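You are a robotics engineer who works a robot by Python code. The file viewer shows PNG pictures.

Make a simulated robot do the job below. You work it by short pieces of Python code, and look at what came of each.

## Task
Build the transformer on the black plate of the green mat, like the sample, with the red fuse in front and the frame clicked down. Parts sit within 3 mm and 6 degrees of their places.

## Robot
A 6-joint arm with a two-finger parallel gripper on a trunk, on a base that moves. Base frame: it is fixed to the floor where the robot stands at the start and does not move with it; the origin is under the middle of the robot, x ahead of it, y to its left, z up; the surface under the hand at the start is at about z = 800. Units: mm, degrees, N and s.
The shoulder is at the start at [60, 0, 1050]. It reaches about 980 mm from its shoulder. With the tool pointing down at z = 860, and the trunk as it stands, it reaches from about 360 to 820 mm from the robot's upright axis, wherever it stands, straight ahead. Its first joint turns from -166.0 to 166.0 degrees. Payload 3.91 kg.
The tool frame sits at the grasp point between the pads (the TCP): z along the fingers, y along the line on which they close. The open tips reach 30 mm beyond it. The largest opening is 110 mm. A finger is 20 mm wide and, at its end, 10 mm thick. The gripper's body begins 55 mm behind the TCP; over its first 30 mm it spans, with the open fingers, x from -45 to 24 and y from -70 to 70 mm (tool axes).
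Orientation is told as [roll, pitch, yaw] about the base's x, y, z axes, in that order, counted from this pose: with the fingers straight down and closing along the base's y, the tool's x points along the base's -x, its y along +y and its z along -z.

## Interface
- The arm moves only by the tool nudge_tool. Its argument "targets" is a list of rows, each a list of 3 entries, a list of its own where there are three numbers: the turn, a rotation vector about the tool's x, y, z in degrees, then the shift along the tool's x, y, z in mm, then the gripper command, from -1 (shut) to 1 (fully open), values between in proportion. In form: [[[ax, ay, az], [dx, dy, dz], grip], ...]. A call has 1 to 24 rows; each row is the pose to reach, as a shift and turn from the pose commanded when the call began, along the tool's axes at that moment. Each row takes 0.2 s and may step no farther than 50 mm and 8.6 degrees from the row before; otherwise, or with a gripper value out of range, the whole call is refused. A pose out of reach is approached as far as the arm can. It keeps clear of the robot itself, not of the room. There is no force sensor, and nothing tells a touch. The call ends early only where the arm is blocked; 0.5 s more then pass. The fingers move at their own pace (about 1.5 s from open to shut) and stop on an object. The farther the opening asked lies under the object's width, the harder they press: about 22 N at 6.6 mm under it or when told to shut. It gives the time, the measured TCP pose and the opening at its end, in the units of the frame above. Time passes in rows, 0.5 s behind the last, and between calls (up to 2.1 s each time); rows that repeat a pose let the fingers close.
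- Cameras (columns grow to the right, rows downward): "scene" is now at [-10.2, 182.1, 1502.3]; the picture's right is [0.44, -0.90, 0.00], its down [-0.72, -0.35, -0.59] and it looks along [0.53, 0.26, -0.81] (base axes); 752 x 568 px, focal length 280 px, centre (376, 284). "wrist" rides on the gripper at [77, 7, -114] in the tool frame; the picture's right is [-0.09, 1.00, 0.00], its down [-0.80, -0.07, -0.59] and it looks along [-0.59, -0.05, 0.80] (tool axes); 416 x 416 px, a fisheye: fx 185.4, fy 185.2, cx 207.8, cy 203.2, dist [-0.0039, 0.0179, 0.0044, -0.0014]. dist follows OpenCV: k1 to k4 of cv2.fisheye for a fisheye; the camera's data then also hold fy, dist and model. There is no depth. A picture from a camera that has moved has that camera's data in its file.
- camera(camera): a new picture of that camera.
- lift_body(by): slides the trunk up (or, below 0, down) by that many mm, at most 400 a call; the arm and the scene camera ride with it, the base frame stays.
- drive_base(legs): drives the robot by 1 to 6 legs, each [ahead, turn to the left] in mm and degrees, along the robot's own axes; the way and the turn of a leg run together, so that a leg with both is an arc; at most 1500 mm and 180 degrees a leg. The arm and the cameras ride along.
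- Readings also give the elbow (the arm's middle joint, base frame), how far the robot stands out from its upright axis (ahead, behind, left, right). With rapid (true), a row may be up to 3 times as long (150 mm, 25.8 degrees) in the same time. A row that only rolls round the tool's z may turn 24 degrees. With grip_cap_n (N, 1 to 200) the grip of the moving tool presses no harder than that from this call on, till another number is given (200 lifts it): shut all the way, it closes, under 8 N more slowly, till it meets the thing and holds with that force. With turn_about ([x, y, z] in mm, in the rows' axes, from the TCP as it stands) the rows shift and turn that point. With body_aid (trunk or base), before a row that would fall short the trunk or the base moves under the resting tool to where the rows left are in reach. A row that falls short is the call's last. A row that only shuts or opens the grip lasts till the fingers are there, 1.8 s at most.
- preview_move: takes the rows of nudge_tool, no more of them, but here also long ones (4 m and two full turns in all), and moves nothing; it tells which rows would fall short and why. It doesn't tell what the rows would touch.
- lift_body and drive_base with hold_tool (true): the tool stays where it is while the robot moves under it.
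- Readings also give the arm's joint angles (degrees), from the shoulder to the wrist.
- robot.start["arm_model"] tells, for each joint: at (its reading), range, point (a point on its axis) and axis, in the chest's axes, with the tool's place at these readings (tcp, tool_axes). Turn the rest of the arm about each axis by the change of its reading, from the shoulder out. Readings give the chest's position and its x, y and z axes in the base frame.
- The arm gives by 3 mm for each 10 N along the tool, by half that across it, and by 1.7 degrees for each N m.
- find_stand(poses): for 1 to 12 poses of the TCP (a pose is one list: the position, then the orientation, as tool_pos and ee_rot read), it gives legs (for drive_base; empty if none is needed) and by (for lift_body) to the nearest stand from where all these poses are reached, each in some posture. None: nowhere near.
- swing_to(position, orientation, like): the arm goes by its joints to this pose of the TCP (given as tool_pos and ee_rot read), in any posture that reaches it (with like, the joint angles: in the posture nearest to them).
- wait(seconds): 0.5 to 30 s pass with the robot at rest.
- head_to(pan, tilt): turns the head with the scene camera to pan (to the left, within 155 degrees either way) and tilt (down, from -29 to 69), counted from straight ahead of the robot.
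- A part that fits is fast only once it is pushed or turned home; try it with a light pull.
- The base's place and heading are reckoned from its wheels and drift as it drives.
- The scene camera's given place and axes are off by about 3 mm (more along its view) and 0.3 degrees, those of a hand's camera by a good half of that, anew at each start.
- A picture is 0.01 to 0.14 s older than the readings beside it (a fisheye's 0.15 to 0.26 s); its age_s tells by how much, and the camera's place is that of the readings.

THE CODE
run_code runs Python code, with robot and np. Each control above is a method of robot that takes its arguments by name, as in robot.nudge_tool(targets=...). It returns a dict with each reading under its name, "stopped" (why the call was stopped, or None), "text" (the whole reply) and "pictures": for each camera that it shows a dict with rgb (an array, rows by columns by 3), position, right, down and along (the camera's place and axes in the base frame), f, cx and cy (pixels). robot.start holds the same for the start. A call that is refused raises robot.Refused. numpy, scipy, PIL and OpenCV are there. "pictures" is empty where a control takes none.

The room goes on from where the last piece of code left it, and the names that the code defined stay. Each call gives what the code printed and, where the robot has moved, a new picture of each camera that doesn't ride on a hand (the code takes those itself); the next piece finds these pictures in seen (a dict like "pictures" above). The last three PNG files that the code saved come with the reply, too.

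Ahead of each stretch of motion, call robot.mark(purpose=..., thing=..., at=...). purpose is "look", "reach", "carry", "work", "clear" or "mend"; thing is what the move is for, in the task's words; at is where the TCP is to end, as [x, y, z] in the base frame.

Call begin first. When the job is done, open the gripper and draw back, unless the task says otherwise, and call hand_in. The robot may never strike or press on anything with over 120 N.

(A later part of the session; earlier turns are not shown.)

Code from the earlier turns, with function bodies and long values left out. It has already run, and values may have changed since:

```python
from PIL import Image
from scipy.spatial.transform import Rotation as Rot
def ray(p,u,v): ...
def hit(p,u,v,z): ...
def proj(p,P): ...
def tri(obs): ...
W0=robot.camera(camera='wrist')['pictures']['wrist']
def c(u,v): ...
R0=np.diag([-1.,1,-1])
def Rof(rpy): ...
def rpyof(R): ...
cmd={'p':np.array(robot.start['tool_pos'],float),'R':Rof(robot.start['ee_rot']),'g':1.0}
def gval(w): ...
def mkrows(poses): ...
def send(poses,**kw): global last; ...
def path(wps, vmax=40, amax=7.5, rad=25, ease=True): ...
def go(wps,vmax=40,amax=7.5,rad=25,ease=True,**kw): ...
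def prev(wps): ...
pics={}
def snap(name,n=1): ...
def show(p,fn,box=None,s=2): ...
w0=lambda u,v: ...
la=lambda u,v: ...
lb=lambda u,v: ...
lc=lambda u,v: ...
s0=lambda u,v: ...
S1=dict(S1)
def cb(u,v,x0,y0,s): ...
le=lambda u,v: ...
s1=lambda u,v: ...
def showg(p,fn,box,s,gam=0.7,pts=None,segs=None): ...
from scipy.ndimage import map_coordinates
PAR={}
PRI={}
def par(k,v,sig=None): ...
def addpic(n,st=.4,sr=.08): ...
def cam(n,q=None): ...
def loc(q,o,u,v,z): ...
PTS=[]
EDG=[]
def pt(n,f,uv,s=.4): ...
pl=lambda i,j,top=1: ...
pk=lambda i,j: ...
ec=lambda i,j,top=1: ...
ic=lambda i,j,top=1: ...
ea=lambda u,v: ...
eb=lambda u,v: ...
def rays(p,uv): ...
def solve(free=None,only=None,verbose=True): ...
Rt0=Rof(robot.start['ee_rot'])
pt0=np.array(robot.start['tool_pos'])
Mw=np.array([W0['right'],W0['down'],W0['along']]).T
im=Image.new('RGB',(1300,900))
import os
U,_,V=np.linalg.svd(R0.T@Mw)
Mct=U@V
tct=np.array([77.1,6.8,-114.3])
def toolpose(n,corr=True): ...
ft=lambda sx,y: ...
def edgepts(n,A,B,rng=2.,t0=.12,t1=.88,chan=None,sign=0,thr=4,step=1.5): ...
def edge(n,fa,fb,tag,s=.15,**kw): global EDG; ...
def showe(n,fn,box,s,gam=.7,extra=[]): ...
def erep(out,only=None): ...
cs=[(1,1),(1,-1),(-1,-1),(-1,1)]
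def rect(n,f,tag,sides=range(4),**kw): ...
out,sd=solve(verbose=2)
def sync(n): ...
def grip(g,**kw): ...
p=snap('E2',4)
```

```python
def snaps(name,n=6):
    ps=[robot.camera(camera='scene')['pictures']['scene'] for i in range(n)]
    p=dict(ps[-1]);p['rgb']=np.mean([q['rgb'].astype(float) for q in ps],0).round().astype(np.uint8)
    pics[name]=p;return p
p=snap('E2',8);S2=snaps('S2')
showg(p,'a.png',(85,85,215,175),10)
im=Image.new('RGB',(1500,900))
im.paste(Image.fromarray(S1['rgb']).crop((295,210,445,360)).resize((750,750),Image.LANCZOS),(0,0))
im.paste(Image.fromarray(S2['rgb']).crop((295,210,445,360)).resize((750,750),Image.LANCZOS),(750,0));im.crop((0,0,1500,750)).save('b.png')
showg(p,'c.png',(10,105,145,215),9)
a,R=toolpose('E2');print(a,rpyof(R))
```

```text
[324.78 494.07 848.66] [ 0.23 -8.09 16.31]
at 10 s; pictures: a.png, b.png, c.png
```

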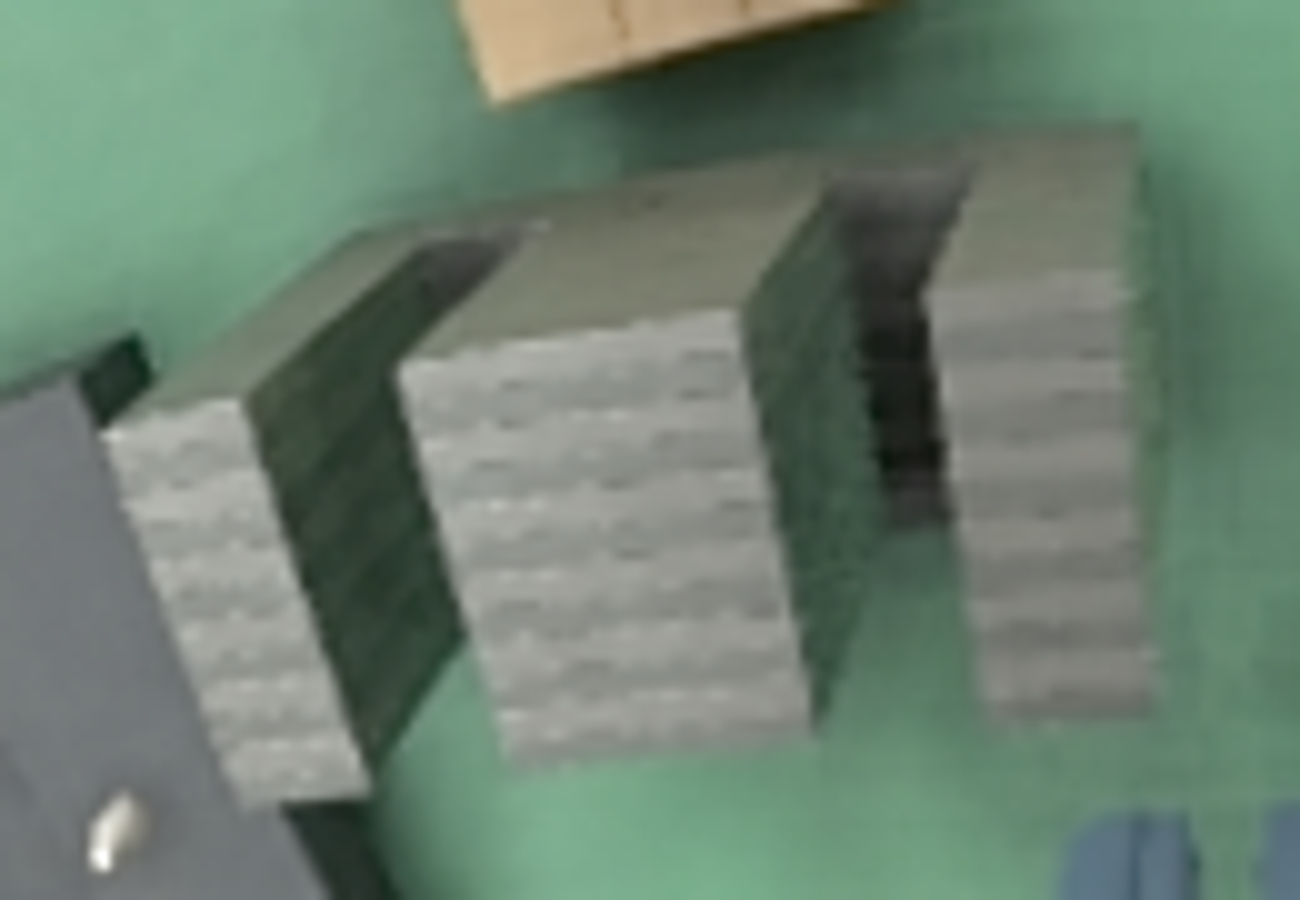

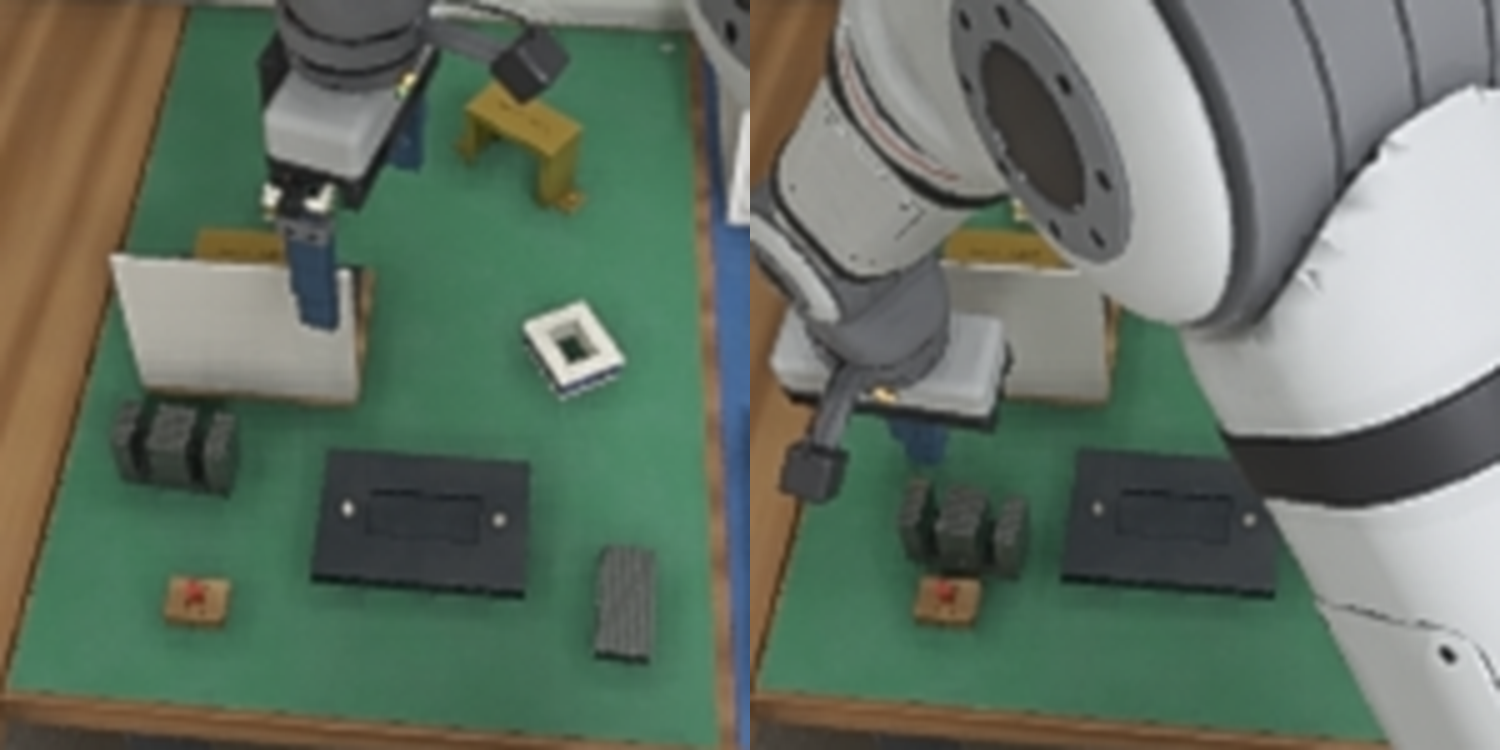

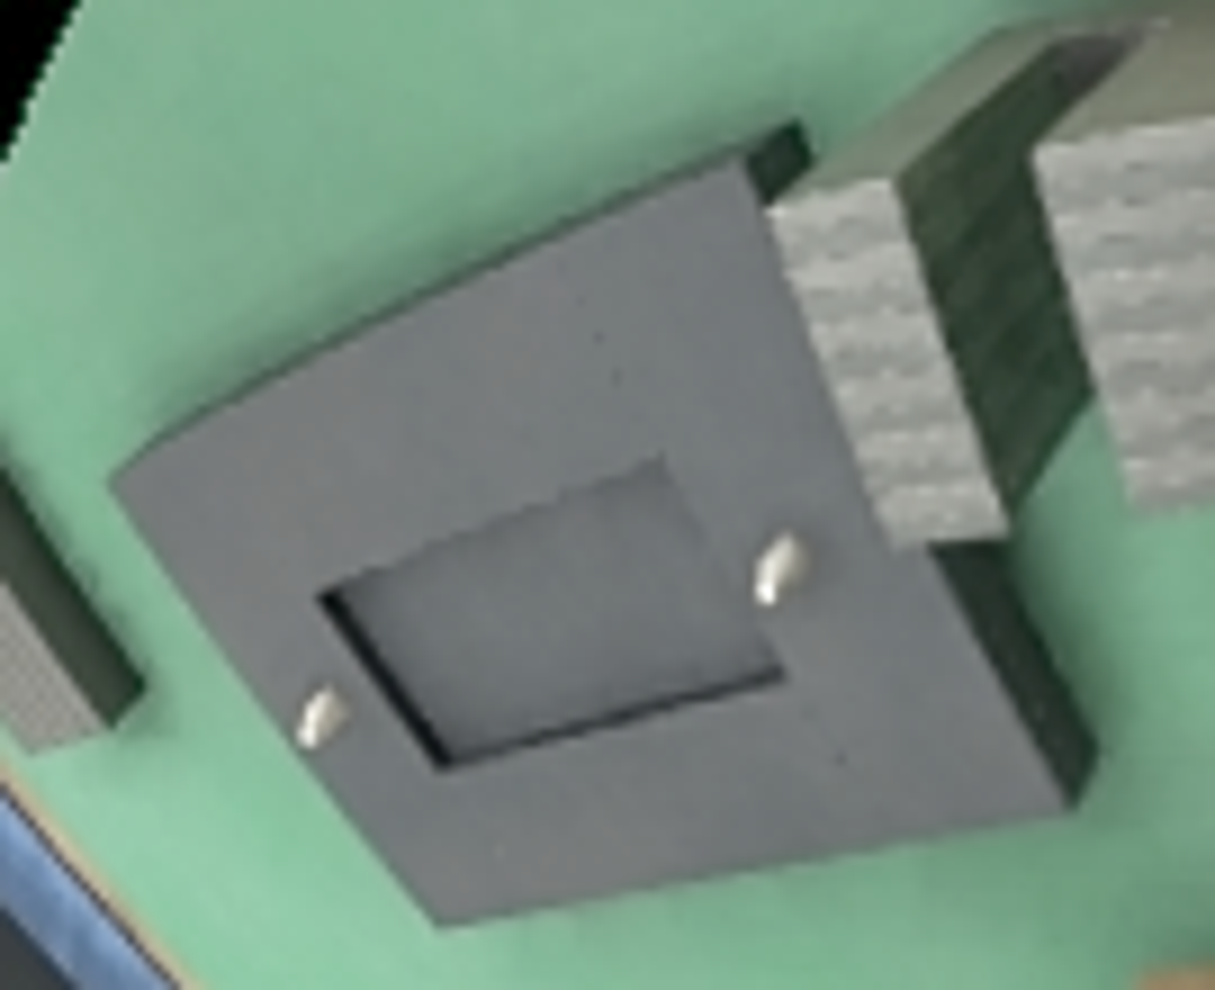

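```python
addpic('E2')
e2a=lambda u,v:cb(u,v,85,85,10);e2c=lambda u,v:cb(u,v,10,105,9)
for k,v in dict(Fx=293,Fy=450,Fa=10,CW=22,WW=44,YH=11,KD=3).items():par(k,v)
def ecf(o):
    def f(i,j,top=1,w='EL'):return lambda q:loc(q,o,i*q[w]/2,j*q['ET']/2,q['tz']+top*q['EH'])
    return f
fc=ecf('F');ec2=ecf('E')
for f,uv in [(fc(1,-1),(105,430)),(fc(1,1),(245,810)),(fc(-1,-1),(1122,270)),(fc(-1,1),(1157,715)),(fc(-1,-1,0),(1138,122)),(fc(1,-1,0),(358,232)),(fc(1,-1,1,'CW'),(398,368)),(fc(-1,-1,1,'CW'),(738,307)),(fc(-1,1,1,'CW'),(815,738)),(fc(1,1,1,'CW'),(510,772)),(fc(1,-1,1,'WW'),(240,397)),(fc(1,1,1,'WW'),(373,796)),(fc(-1,-1,1,'WW'),(928,288)),(fc(-1,1,1,'WW'),(988,722))]:pt('E2',f,e2a(*uv),.5)
pt('E2',lambda q:loc(q,'F',-q['CW']/2,-q['ET']/2,q['tz']+q['YH']),e2a(828,178),.6)
pt('E2',lambda q:loc(q,'F',-q['CW']/2,q['ET']/2,q['tz']+q['YH']),e2a(888,532),.6)
pin=lambda i,top=1:(lambda q:loc(q,'P',i*q['pinD']/2,0,q['Pz']+top*q['pinH']))
pkb=lambda i,j:(lambda q:loc(q,'P',i*q['KL']/2,j*q['KW']/2,q['Pz']-q['KD']))
for f,uv in [(pl(1,-1),(107,482)),(pl(1,1),(438,930)),(pl(-1,1),(1075,808)),(pl(-1,-1),(740,155)),(pl(-1,-1,0),(798,118)),(pl(-1,1,0),(1100,753)),(pk(1,-1),(315,598)),(pk(1,1),(443,774)),(pk(-1,1),(786,680)),(pk(-1,-1),(662,455)),(pkb(1,1),(458,757)),(pin(-1),(765,600)),(pin(1),(306,743)),(pin(-1,0),(788,553)),(pin(1,0),(330,705))]:pt('E2',f,e2c(*uv),.5)
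pt('E1',pin(-1),eb(874,403),.5);pt('E1',pin(1),eb(474,524),.5);pt('L1',pin(1),lb(364,497),.5);pt('L1',pin(-1),lb(504,962),.5)
solve(verbose=False)
rect('E2',pl,'pl',[0,3],rng=1.3);rect('E2',pk,'pk',rng=1.);rect('E2',pkb,'pkb',[0,3],rng=.8)
rect('E2',fc,'E',[0,2],rng=1.3);rect('E2',lambda i,j:fc(i,j,1,'CW'),'EC',rng=1.3);rect('E2',lambda i,j:fc(i,j,1,'WW'),'EW',[0,2],rng=1.3)
edge('E2',fc(1,-1),fc(1,-1,0),'EvR',rng=1.3);edge('E2',fc(1,-1,0),fc(-1,-1,0),'Ebot',rng=1.3)
rect('E1',lambda i,j:ec2(i,j,1,'CW'),'EC',[0,2],rng=1.3);rect('E1',lambda i,j:ec2(i,j,1,'WW'),'EW',[0,2],rng=1.3)
out,sd=solve(verbose=2);erep(out)
showe('E2','a.png',(10,85,215,215),7)
```

```text
rms 0.5056554333843908
mtx=0.03(0.32) mrx=0.03(0.12) stx=-0.33(2.47) srx=-0.20(0.19) mty=-0.22(0.43) mry=-0.07(0.12) sty=1.51(2.60) sry=-0.03(0.18) mtz=5.90(0.90) mrz=-0.16(0.08) stz=-1.79(3.06) srz=0.08(0.28) pu=0.89(0.39) pv=0.87(0.35) W0.tx=-0.11(0.39) W0.rx=0.01(0.07) W0.ty=0.01(0.39) W0.ry=0.03(0.08) W0.tz=0.03(0.39) W0.rz=0.03(0.07) L1.tx=0.34(0.41) L1.rx=0.13(0.09) L1.ty=0.63(0.47) L1.ry=-0.08(0.08) L1.tz=0.04(0.36) L1.rz=0.05(0.07) E1.tx=0.15(0.34) E1.rx=-0.00(0.06) E1.ty=-0.09(0.33) E1.ry=0.02(0.07) E1.tz=-0.05(0.30) E1.rz=-0.04(0.07) tz=798.67(0.94) Px=354.85(0.47) Py=348.15(0.40) Pa=20.75(0.13) Pz=809.97(0.90) PL=120.31(0.29) PW=84.00(0.22) KL=67.24(0.20) KW=31.21(0.13) Ex=326.81(0.53) Ey=493.96(0.39) Ea=15.64(0.24) EL=66.01(0.20) ET=29.96(0.12) EH=43.73(0.31) Ix=357.11(0.55) Iy=224.65(0.59) Ia=17.88(0.33) IH=10.02(0.36) pinD=87.01(0.62) pinH=8.00(0.43) fa=9.59(0.17) fw=0.17(0.25) fz=29.82(0.50) E2.tx=-0.35(0.36) E2.rx=-0.02(0.07) E2.ty=-0.46(0.37) E2.ry=0.04(0.07) E2.tz=-0.03(0.31) E2.rz=-0.11(0.09) Fx=291.08(0.51) Fy=447.11(0.40) Fa=14.14(0.17) CW=22.06(0.11) WW=44.17(0.16) YH=10.90(1.00) KD=3.83(0.17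)
L1/plR:0.01±0.13 L1/plF:-0.05±0.12 L1/plL:-0.19±0.19 L1/plB:0.03±0.21 E1/plR:-0.02±0.04 E1/plL:0.04±0.06 E1/plB:-0.16±0.15 W0/plR:-0.05±0.10 W0/plF:-0.00±0.51 W0/plB:-0.19±0.47 L1/pkR:-0.11±0.05 L1/pkF:-0.08±0.15 L1/pkL:0.07±0.15 L1/pkB:-0.09±0.18 E1/pkR:-0.00±0.04 E1/pkF:-0.13±0.13 E1/pkL:-0.08±0.15 E1/pkB:-0.03±0.13 E1/plbL:-0.07±0.10 E1/ER:-0.04±0.17 E1/EL:0.11±0.17 E1/Ebot:-0.10±0.14 E1/EF:-0.06±0.12 E1/EB:0.04±0.12 E1/EvR:0.14±0.14 E1/EvL:0.07±0.17 E1/IR:0.05±0.03 E1/IF:-0.06±0.35 E1/IL:0.11±0.05 E1/IB:0.00±0.16 L1/IL:-0.03±0.13 L1/IB:0.01±0.11 E2/plR:-0.02±0.19 E2/plB:-0.00±0.13 E2/pkR:0.06±0.02 E2/pkF:0.09±0.17 E2/pkL:-0.04±0.10 E2/pkB:0.02±0.09 E2/pkbR:-0.09±0.05 E2/pkbB:0.13±0.11 E2/ER:-0.08±0.11 E2/EL:-0.06±0.35 E2/ECR:-0.01±0.10 E2/ECF:-0.07±0.17 E2/ECL:0.08±0.10 E2/ECB:-0.03±0.13 E2/EWR:0.01±0.06 E2/EWL:0.02±0.13 E2/EvR:0.01±0.10 E2/Ebot:0.08±0.42 E1/ECR:-0.10±0.16 E1/ECL:-0.07±0.08 E1/EWR:-0.04±0.14 E1/EWL:0.05±0.24
at 10 s; pictures: a.png
```

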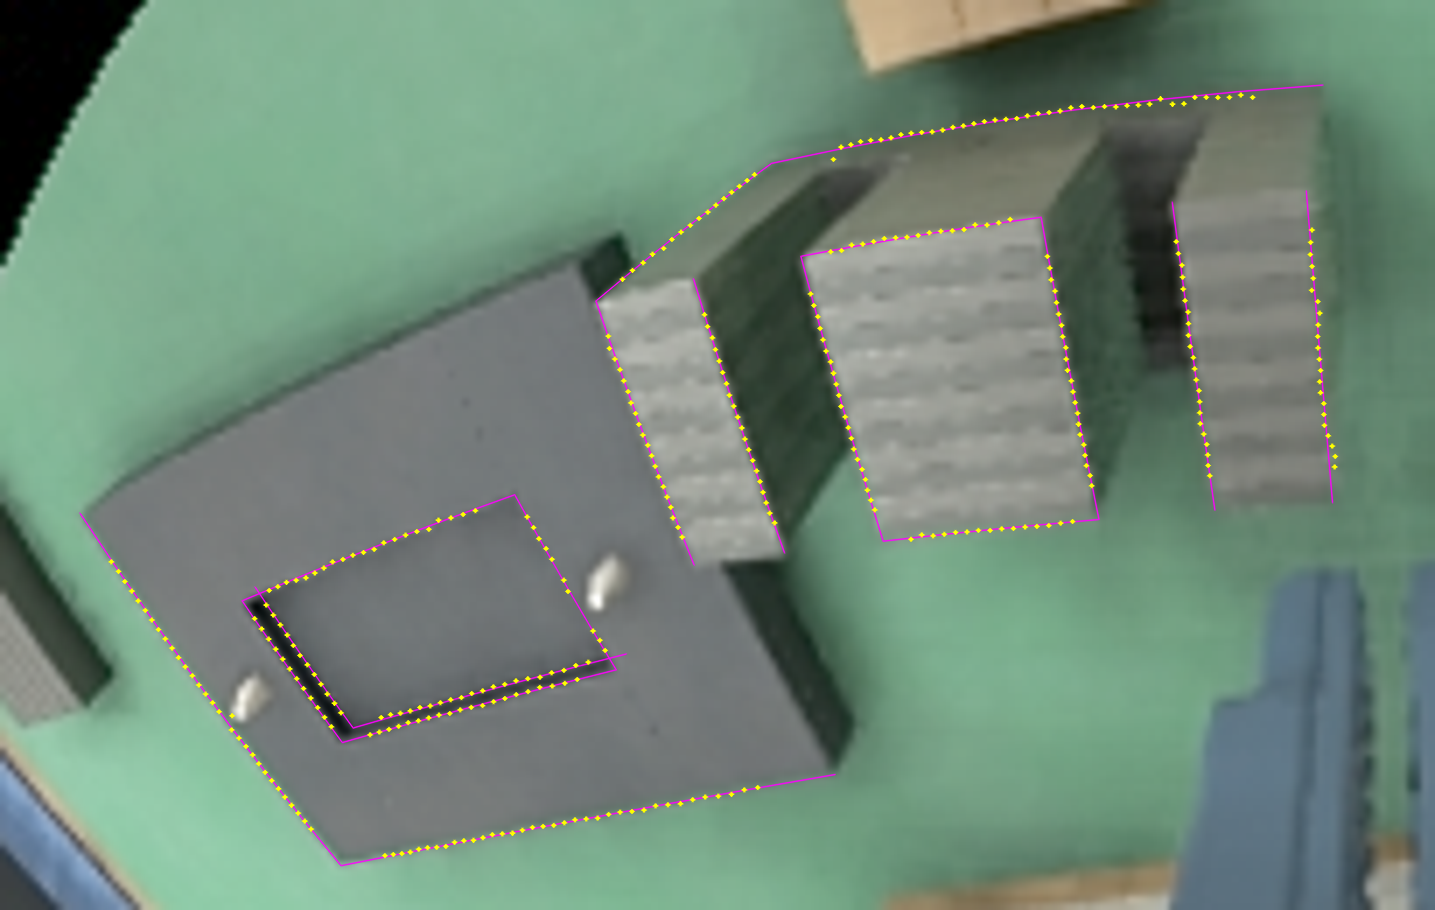

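```python
sync('E2')
robot.mark(purpose='mend',thing='E core',at=[291,447,849])
go([((318,491,892),(0,-7,16),gval(80)),((291.1,447.1,888),(0,0,14.1),gval(80))],vmax=22,rad=20)
robot.wait(seconds=.5)
p=snap('E3',4);S=snaps('S3',2)
def boxsegs(o,L,W,z0,z1,q=None):
    q=q or PAR;s=[]
    for k in range(4):
        a,b=cs[k],cs[(k+1)%4]
        for z in (z0,z1):s.append((loc(q,o,a[0]*L/2,a[1]*W/2,z),loc(q,o,b[0]*L/2,b[1]*W/2,z)))
        s.append((loc(q,o,a[0]*L/2,a[1]*W/2,z0),loc(q,o,a[0]*L/2,a[1]*W/2,z1)))
    return s
showg(cam('E3'),'a.png',(110,70,310,240),6,segs=boxsegs('F',66,30,PAR['tz'],PAR['tz']+43.8))
show(S,'b.png',(295,250,445,360),6)
```

```text
sync [ 0.41  0.59 -0.44] [ 0.22 -0.05  0.21]
t 11.3 pos [291.3, 447.4, 887.8] rot [0.0, -0.1, 14.4] w 79.5 cmd [291.1 447.1 888. ] [ 0.   0.  14.1] stopped None
at 12 s; pictures: scene, a.png, b.png
```

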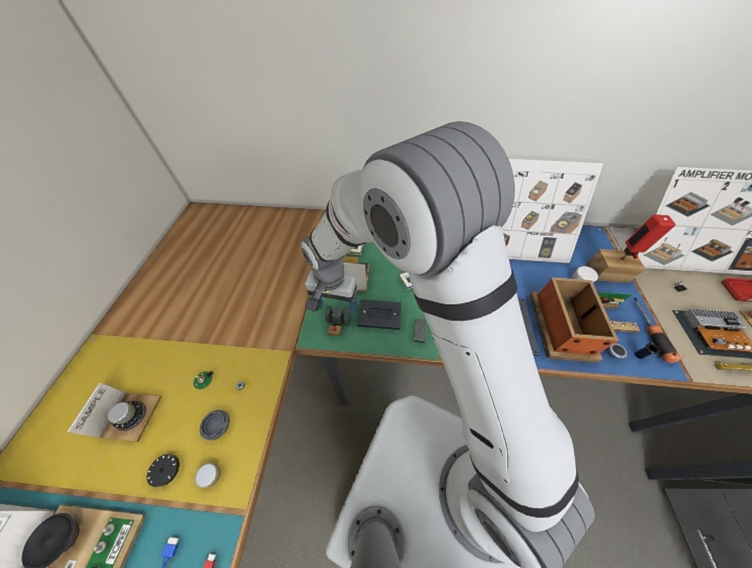

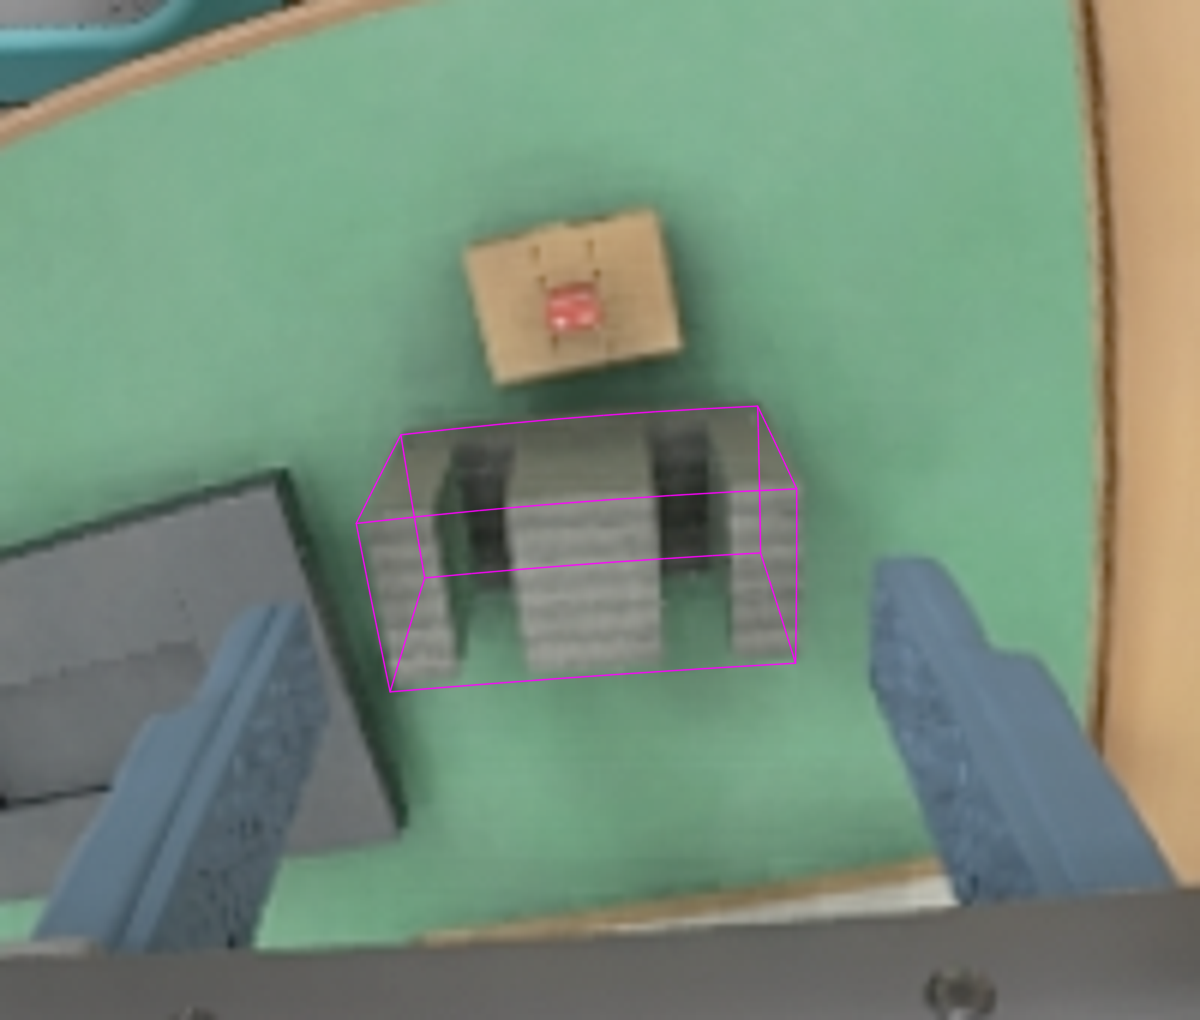

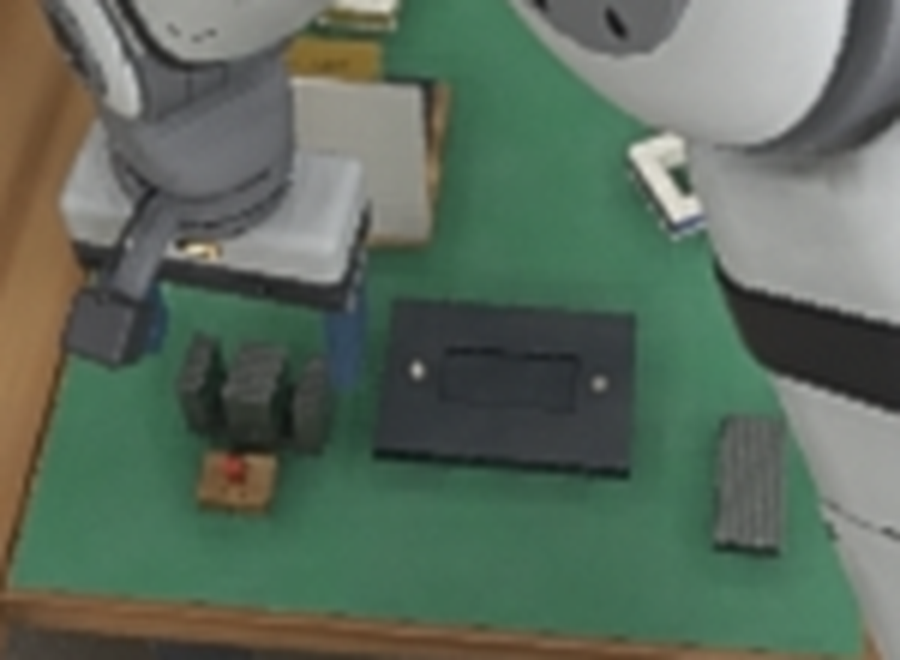

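```python
sync('E3')
robot.mark(purpose='reach',thing='E core',at=[290.7,447,849])
go([((290.7,447,849),(0,0,14.1),gval(76))],vmax=18)
grip(-1)
p=snap('E4',4);showg(cam('E4'),'a.png',(110,90,310,240),6)
```

```text
sync [-0.78  1.22 -0.19] [-0.04 -0.16  0.17]
t 13.0 pos [290.6, 446.2, 850.1] rot [-0.1, -0.3, 13.9] w 76.4 cmd [290.7 447.  849. ] [ 0.   0.  14.1] stopped None
t 14.7 pos [290.8, 447.4, 848.6] rot [-0.1, -0.3, 13.8] w 65.6 cmd [290.7 447.  849. ] [ 0.   0.  14.1] stopped None
at 15 s; pictures: scene, a.png
```

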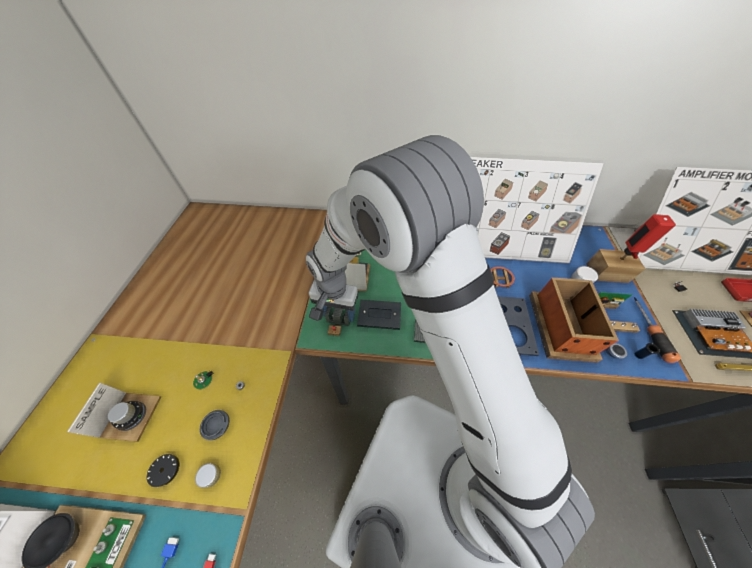

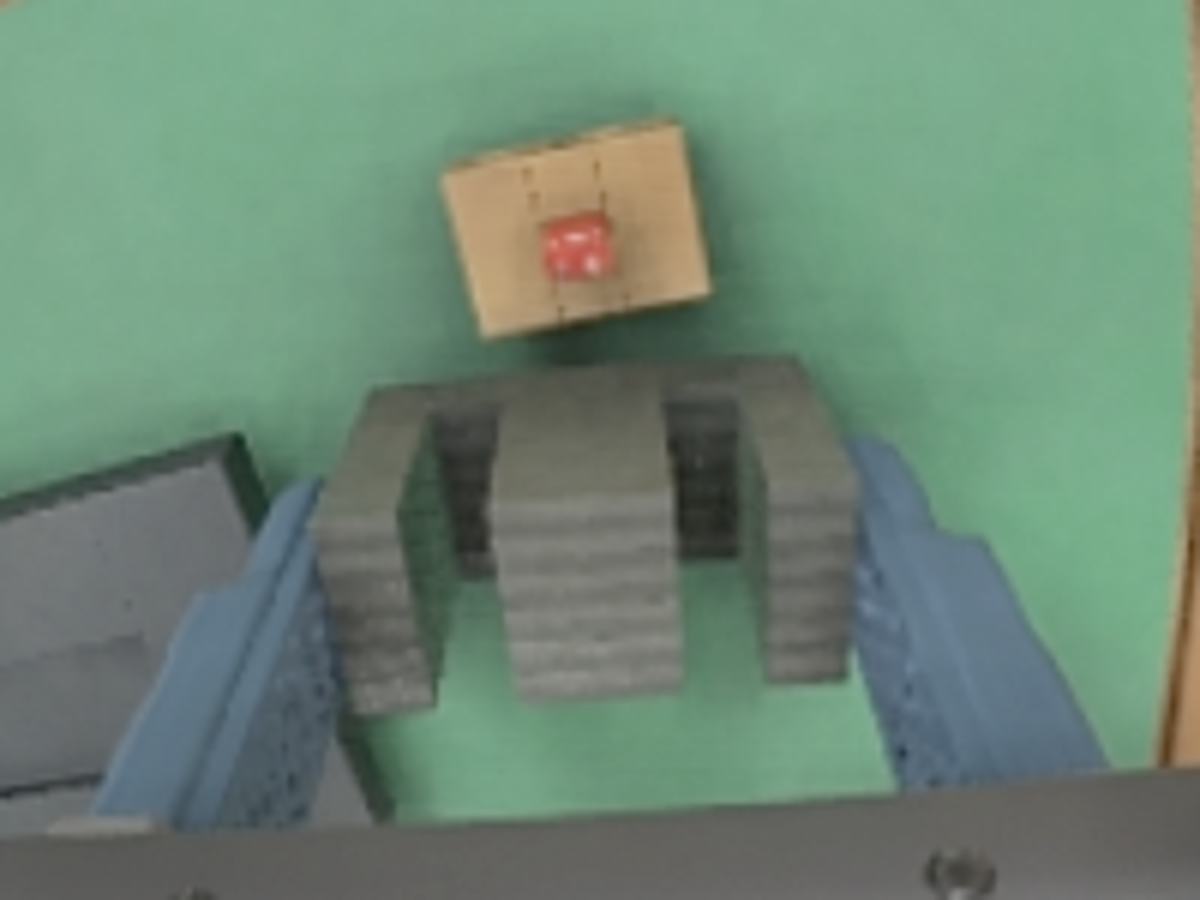

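```python
robot.mark(purpose='carry',thing='E core',at=[354.8,348.1,857])
go([((291,447,890),(0,0,14.1),None),((354.8,348.1,890),(0,0,20.9),None),((354.8,348.1,866),(0,0,20.9),None)],vmax=25,rad=22)
robot.wait(seconds=.5)
p=snap('E5',6);showg(cam('E5'),'a.png',(110,90,310,240),6)
a,R=toolpose('E5');print(a,rpyof(R))
```

```text
t 17.2 pos [354.7, 346.8, 867.5] rot [-0.2, 0.1, 20.8] w 65.6 cmd [354.8 348.1 866. ] [ 0.   0.  20.9] stopped None
[354.48 346.11 867.29] [-0.14  0.17 20.77]
at 18 s; pictures: scene, a.png
```

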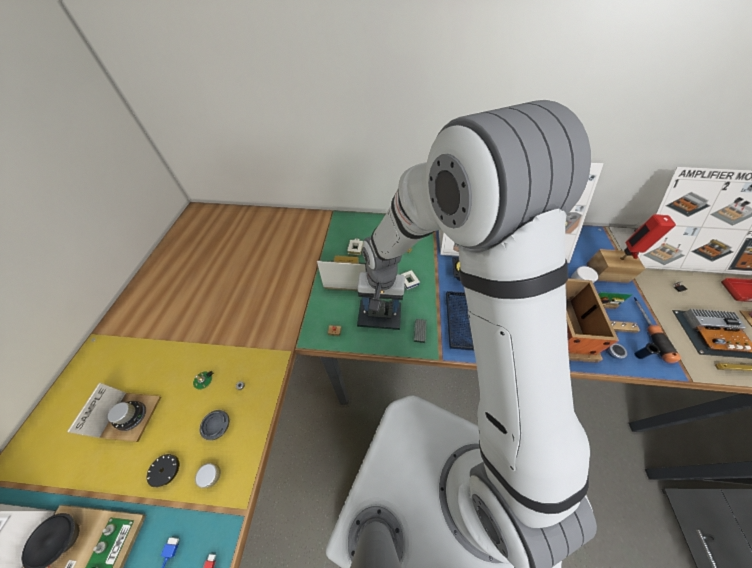

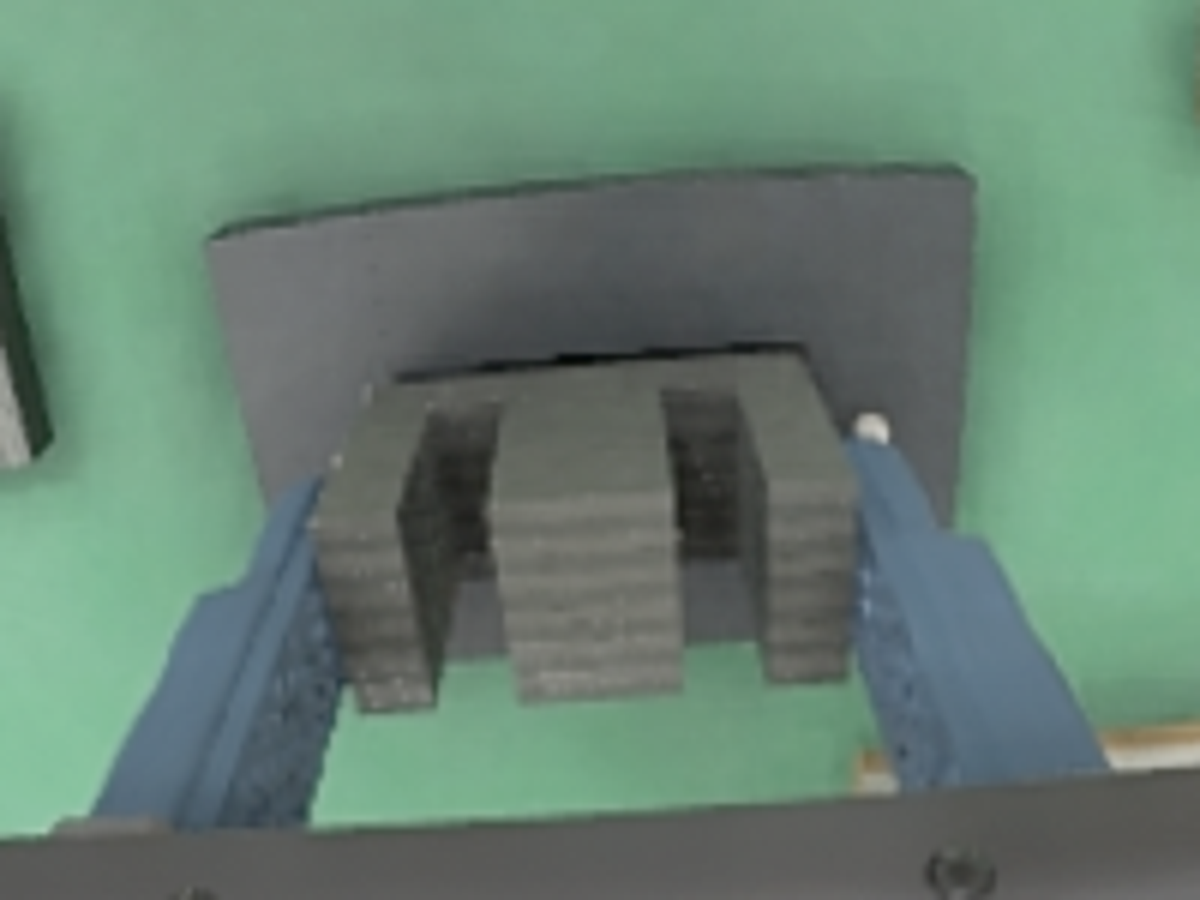

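```python
for n in ('E3','E4','E5'):addpic(n)
for k,v in dict(Gx=291,Gy=447.3,Ga=13.9).items():par(k,v)
gc=ecf('G')
def Eedges(n,f,rng=1.5,outer=True):
    if outer:rect(n,f,'E',[0,2],rng=rng)
    rect(n,lambda i,j:f(i,j,1,'CW'),'EC',rng=rng);rect(n,lambda i,j:f(i,j,1,'WW'),'EW',[0,2],rng=rng)
    edge(n,f(1,-1,0),f(-1,-1,0),'Ebot',rng=rng)
    edge(n,f(1,-1),f(1,-1,0),'EvR',rng=rng,t0=.3);edge(n,f(-1,-1),f(-1,-1,0),'EvL',rng=rng,t0=.3)
    for s in (1,-1):edge(n,f(s,1),f(s,1,1,'WW'),'EBo%d'%s,rng=rng,t0=.25,t1=.75)
def pfree(*ns):return [n+'.'+a+k for n in ns for a in 'tr' for k in 'xyz']
for it,rg in enumerate((2.2,1.2)):
    Eedges('E3',fc,rg);Eedges('E4',gc,rg,False)
    edge('E3',pl(-1,-1),pl(-1,1),'plL',t0=.05,t1=.3,rng=1.);edge('E3',pl(-1,-1,0),pl(-1,1,0),'plbL',t0=.05,t1=.9,rng=1.)
    edge('E5',pl(1,-1),pl(1,1),'plR',t0=.05,t1=.5,rng=rg);edge('E5',pl(-1,-1),pl(-1,1),'plL',t0=.05,t1=.62,rng=rg)
    edge('E5',pl(1,-1,0),pl(-1,-1,0),'plbF',rng=rg,chan=(-1,2,-1));edge('E5',pl(1,1),pl(-1,1),'plB',t0=.68,t1=.76,rng=rg);edge('E5',pl(1,1),pl(-1,1),'plB2',t0=.25,t1=.33,rng=rg)
    solve(pfree('E3','E4','E5')+['Gx','Gy','Ga'],only=['E3','E4','E5'],verbose=False)
out,sd=solve(verbose=2);erep(out)
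showe('E5','a.png',(110,90,310,240),7,extra=[(pk(*cs[i])(PAR),pk(*cs[(i+1)%4])(PAR)) for i in range(4)]);showe('E4','b.png',(110,90,310,240),7)
def Rz(a):return Rot.from_euler('z',a,degrees=True).as_matrix()
def held(n,pos,yaw):
    a,R=toolpose(n);return R.T@(np.array(pos)-a),R.T@Rz(yaw)
def now(n,H):
    a,R=toolpose(n);return a+R@H[0],R@H[1]
def want(H,pos,yaw):
    R=Rz(yaw)@H[1].T;return np.array(pos)-R@H[0],R
HE=held('E4',(PAR['Gx'],PAR['Gy'],PAR['tz']),PAR['Ga']);print(HE[0])
a,R=now('E5',HE);print('E bottom now',a,Rot.from_matrix(R).as_euler('xyz',degrees=True),'pocket',PAR['Px'],PAR['Py'],PAR['Pz'],PAR['Pa'])
```

```text
rms 0.5364602218184992
mtx=0.19(0.29) mrx=-0.01(0.12) stx=-0.39(2.47) srx=-0.21(0.19) mty=-0.24(0.41) mry=-0.12(0.12) sty=1.59(2.62) sry=-0.04(0.18) mtz=5.79(0.88) mrz=-0.18(0.07) stz=-1.86(3.07) srz=0.08(0.28) pu=0.91(0.39) pv=0.92(0.35) W0.tx=-0.15(0.39) W0.rx=0.01(0.07) W0.ty=0.01(0.38) W0.ry=0.04(0.08) W0.tz=0.04(0.39) W0.rz=0.04(0.07) L1.tx=0.26(0.38) L1.rx=0.14(0.09) L1.ty=0.68(0.47) L1.ry=-0.07(0.08) L1.tz=-0.02(0.33) L1.rz=0.06(0.07) E1.tx=-0.02(0.31) E1.rx=0.03(0.06) E1.ty=0.11(0.29) E1.ry=0.07(0.07) E1.tz=-0.26(0.27) E1.rz=-0.02(0.06) tz=798.06(0.91) Px=354.69(0.43) Py=348.27(0.32) Pa=20.78(0.11) Pz=809.52(0.88) PL=120.49(0.26) PW=84.01(0.19) KL=67.34(0.19) KW=31.25(0.13) Ex=326.67(0.50) Ey=494.33(0.33) Ea=15.64(0.24) EL=66.12(0.17) ET=29.99(0.10) EH=43.84(0.24) Ix=356.94(0.51) Iy=224.59(0.50) Ia=17.87(0.33) IH=10.17(0.34) pinD=87.16(0.61) pinH=8.01(0.43) fa=9.60(0.17) fw=0.19(0.25) fz=29.78(0.50) E2.tx=-0.49(0.32) E2.rx=0.01(0.06) E2.ty=-0.22(0.28) E2.ry=0.07(0.07) E2.tz=-0.36(0.26) E2.rz=-0.12(0.08) Fx=290.91(0.46) Fy=447.38(0.30) Fa=13.99(0.14) CW=22.10(0.08) WW=44.34(0.13) YH=10.88(0.98) KD=3.85(0.17) E3.tx=0.48(0.33) E3.rx=-0.04(0.07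) E3.ty=-0.23(0.29) E3.ry=-0.07(0.08) E3.tz=0.10(0.26) E3.rz=-0.00(0.07) E4.tx=-0.00(0.40) E4.rx=-0.02(0.07) E4.ty=0.00(0.40) E4.ry=0.00(0.07) E4.tz=0.22(0.25) E4.rz=-0.00(0.08) E5.tx=-0.03(0.29) E5.rx=-0.02(0.07) E5.ty=-0.19(0.30) E5.ry=-0.03(0.07) E5.tz=0.26(0.29) E5.rz=-0.01(0.07) Gx=290.82(0.60) Gy=446.69(0.48) Ga=14.00(0.20)
L1/plR:0.00±0.13 L1/plF:-0.08±0.12 L1/plL:-0.19±0.18 L1/plB:-0.01±0.21 E1/plR:-0.01±0.04 E1/plL:0.04±0.06 E1/plB:-0.18±0.15 W0/plR:-0.05±0.10 W0/plF:-0.01±0.51 W0/plB:-0.20±0.47 L1/pkR:-0.12±0.05 L1/pkF:-0.08±0.15 L1/pkL:0.08±0.14 L1/pkB:-0.09±0.18 E1/pkR:0.01±0.04 E1/pkF:-0.13±0.13 E1/pkL:-0.08±0.15 E1/pkB:-0.02±0.13 E1/plbL:-0.02±0.11 E1/ER:-0.05±0.17 E1/EL:0.10±0.17 E1/Ebot:-0.11±0.14 E1/EF:-0.06±0.12 E1/EB:0.06±0.12 E1/EvR:0.13±0.14 E1/EvL:0.08±0.17 E1/IR:0.05±0.03 E1/IF:-0.06±0.35 E1/IL:0.11±0.05 E1/IB:0.01±0.16 L1/IL:-0.04±0.13 L1/IB:0.01±0.11 E2/plR:-0.02±0.19 E2/plB:-0.02±0.14 E2/pkR:0.06±0.02 E2/pkF:0.07±0.17 E2/pkL:-0.04±0.10 E2/pkB:0.04±0.10 E2/pkbR:-0.10±0.05 E2/pkbB:0.14±0.12 E2/ER:-0.10±0.11 E2/EL:-0.10±0.36 E2/ECR:-0.02±0.11 E2/ECF:-0.09±0.18 E2/ECL:0.06±0.10 E2/ECB:-0.06±0.12 E2/EWR:0.05±0.07 E2/EWL:0.07±0.14 E2/EvR:0.05±0.10 E2/Ebot:0.06±0.40 E1/ECR:-0.11±0.16 E1/ECL:-0.08±0.09 E1/EWR:-0.00±0.14 E1/EWL:0.09±0.24 E3/ER:-0.09±0.17 E3/EL:-0.07±0.25 E3/ECR:0.04±0.22 E3/ECF:-0.03±0.17 E3/ECL:-0.04±0.24 E3/ECB:0.28±0.48 E3/EWR:-0.04±0.17 E3/EWL:-0.06±0.04 E3/Ebot:0.02±0.19 E3/EvR:0.02±0.10 E3/EvL:-0.12±0.02 E3/EBo1:-0.05±0.24 E3/EBo-1:-0.16±0.05 E4/ECR:-0.03±0.16 E4/ECF:-0.07±0.24 E4/ECL:0.06±0.13 E4/ECB:0.06±0.49 E4/EWR:0.03±0.48 E4/EWL:-0.06±0.33 E4/Ebot:0.01±0.35 E4/EvR:0.09±0.14 E4/EvL:-0.04±0.08 E4/EBo1:0.02±0.37 E4/EBo-1:0.02±0.09 E3/plL:0.10±0.06 E3/plbL:-0.14±0.20 E5/plR:-0.00±0.13 E5/plL:-0.01±0.17 E5/plbF:0.05±0.14 E5/plB:0.01±0.20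 E5/plB2:-0.10±0.24
[-0.15 -0.04 51.06]
E bottom now [354.59 345.69 816.52] [-0.23  0.38 20.91] pocket 354.68972080058916 348.2738826721758 809.5194001872321 20.777324391179278
at 18 s; pictures: a.png, b.png
```

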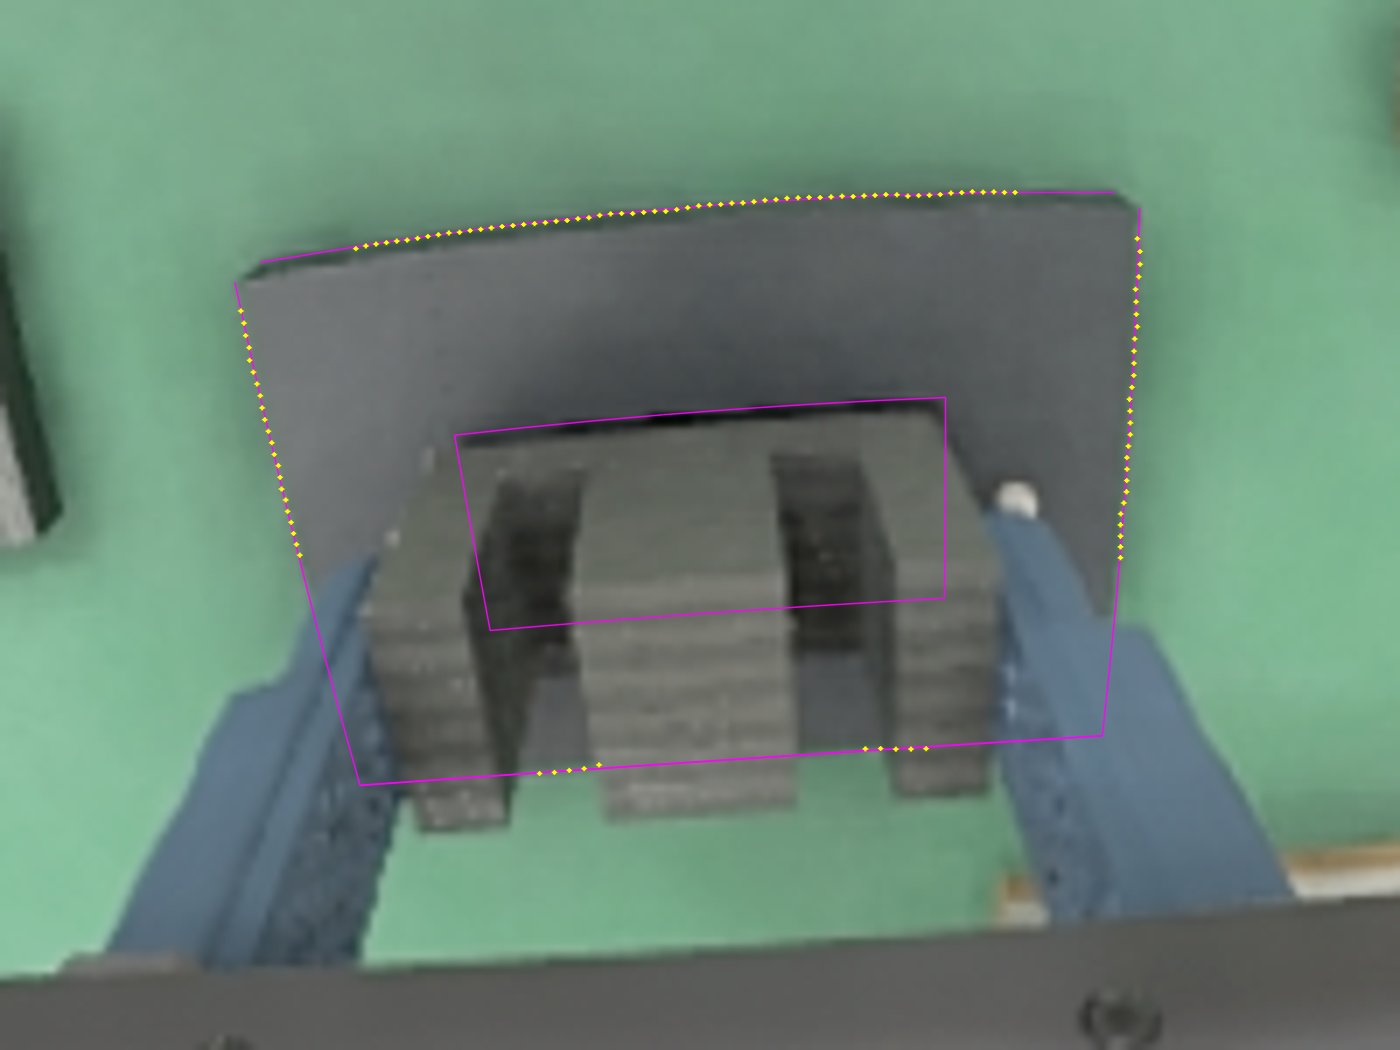

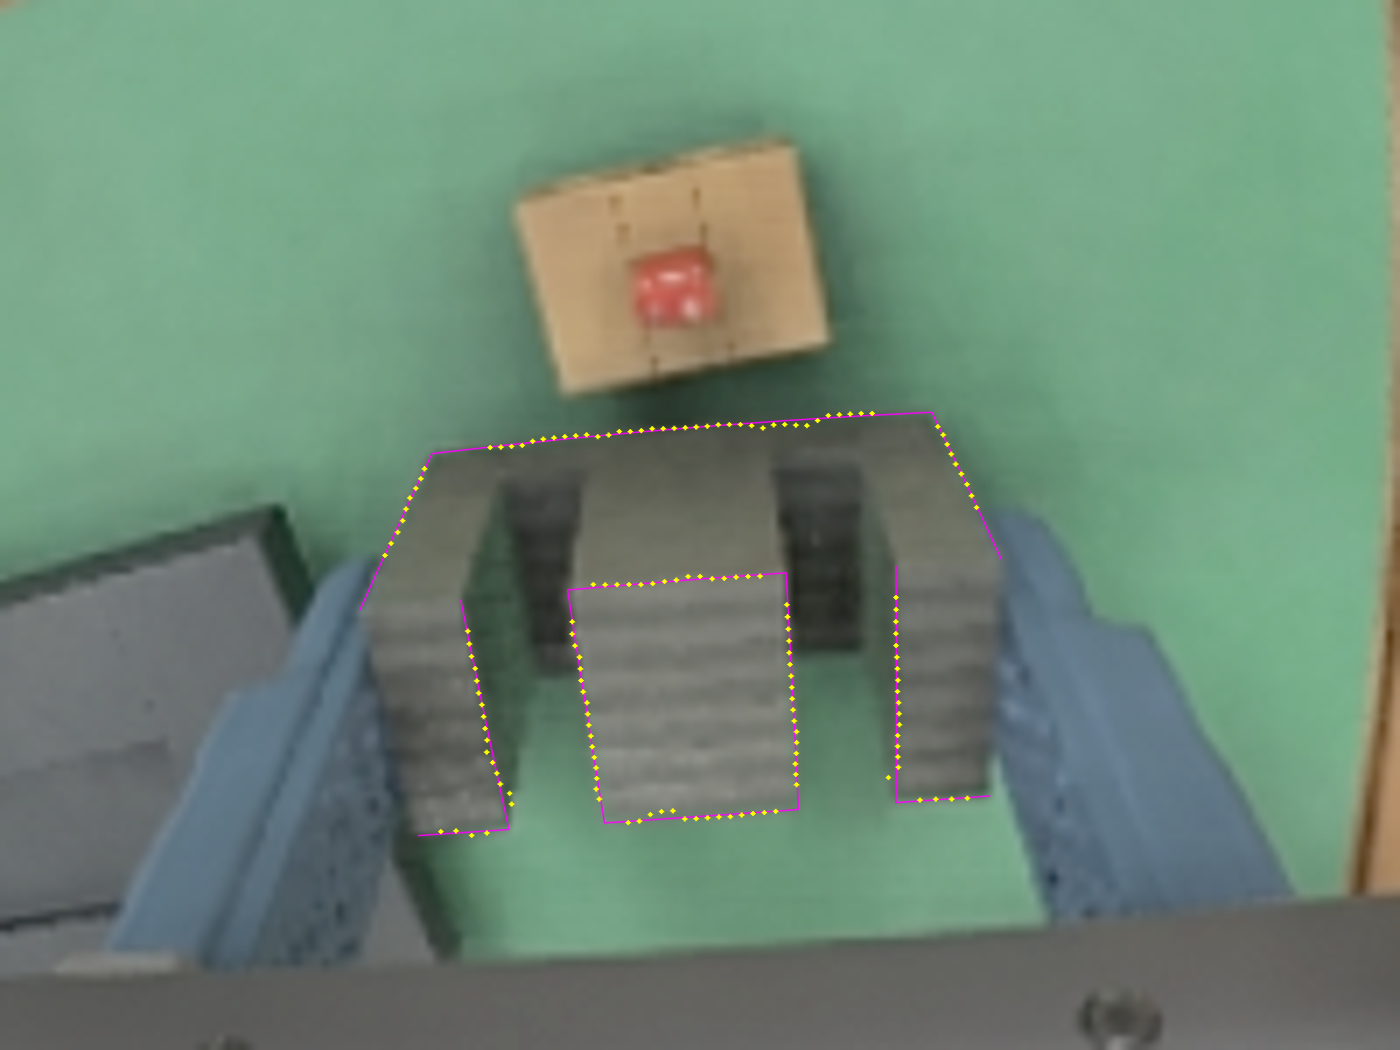

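```python
def to(p,R,n=3,g=None,**kw):
    r0=Rot.from_matrix(cmd['R']);dr=(r0.inv()*Rot.from_matrix(R)).as_rotvec();g0=cmd['g'];g=g0 if g is None else g
    ts=[np.sin(np.pi/2*(i+1)/n)**1.3 for i in range(n)]
    return send([(cmd['p']+(np.array(p)-cmd['p'])*t,(r0*Rot.from_rotvec(dr*t)).as_matrix(),g0+(g-g0)*t) for t in ts],**kw)
def rep(n,H,tgt=None):
    a,R=now(n,H);e=Rot.from_matrix(R).as_euler('xyz',degrees=True);t=np.radians(PAR['Pa']);d=a-[PAR['Px'],PAR['Py'],PAR['Pz']]
    print('part at u,v,h',np.array([d[0]*np.sin(t)-d[1]*np.cos(t),d[0]*np.cos(t)+d[1]*np.sin(t),d[2]]),'tilt/yaw',e-[0,0,PAR['Pa']])
def plate_edges(n,rg=1.5):
    edge(n,pl(1,-1),pl(1,1),'plR',t0=.05,t1=.5,rng=rg);edge(n,pl(-1,-1),pl(-1,1),'plL',t0=.05,t1=.55,rng=rg)
    edge(n,pl(1,-1,0),pl(-1,-1,0),'plbF',rng=rg,chan=(-1,2,-1))
sync('E5')
to(*want(HE,loc(PAR,'P',0,0,PAR['Pz']+1.8),PAR['Pa']),n=3)
robot.wait(seconds=.5)
p=snap('E6',6);addpic('E6');rep('E6',HE)
plate_edges('E6');out,sd=solve(pfree('E6'),only=['E6'],verbose=2);erep(out,['E6']);rep('E6',HE)
showe('E6','a.png',(130,110,290,230),8,extra=[(pk(*cs[i])(PAR),pk(*cs[(i+1)%4])(PAR)) for i in range(4)])
```

```text
sync [-0.29 -2.24  1.58] [-0.17  0.15 -0.14]
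t 18.5 pos [355.1, 349.1, 862.1] rot [0.4, -0.4, 20.8] w 65.6 cmd [354.37 348.14 862.38] [ 0.06 -0.23 20.63] stopped None
part at u,v,h [-0.59  0.61  1.23] tilt/yaw [ 0.2  -0.1   0.15]
rms 0.254779594331278
E6.tx=-0.54(0.25) E6.ty=0.01(0.23) E6.tz=-0.27(0.20) E6.rx=0.00(0.07) E6.ry=0.07(0.08) E6.rz=-0.00(0.07)
E6/plR:0.02±0.13 E6/plL:-0.01±0.16 E6/plbF:0.03±0.10
part at u,v,h [-0.87 -0.08  0.87] tilt/yaw [ 0.22 -0.03  0.15]
at 19 s; pictures: scene, a.png
```

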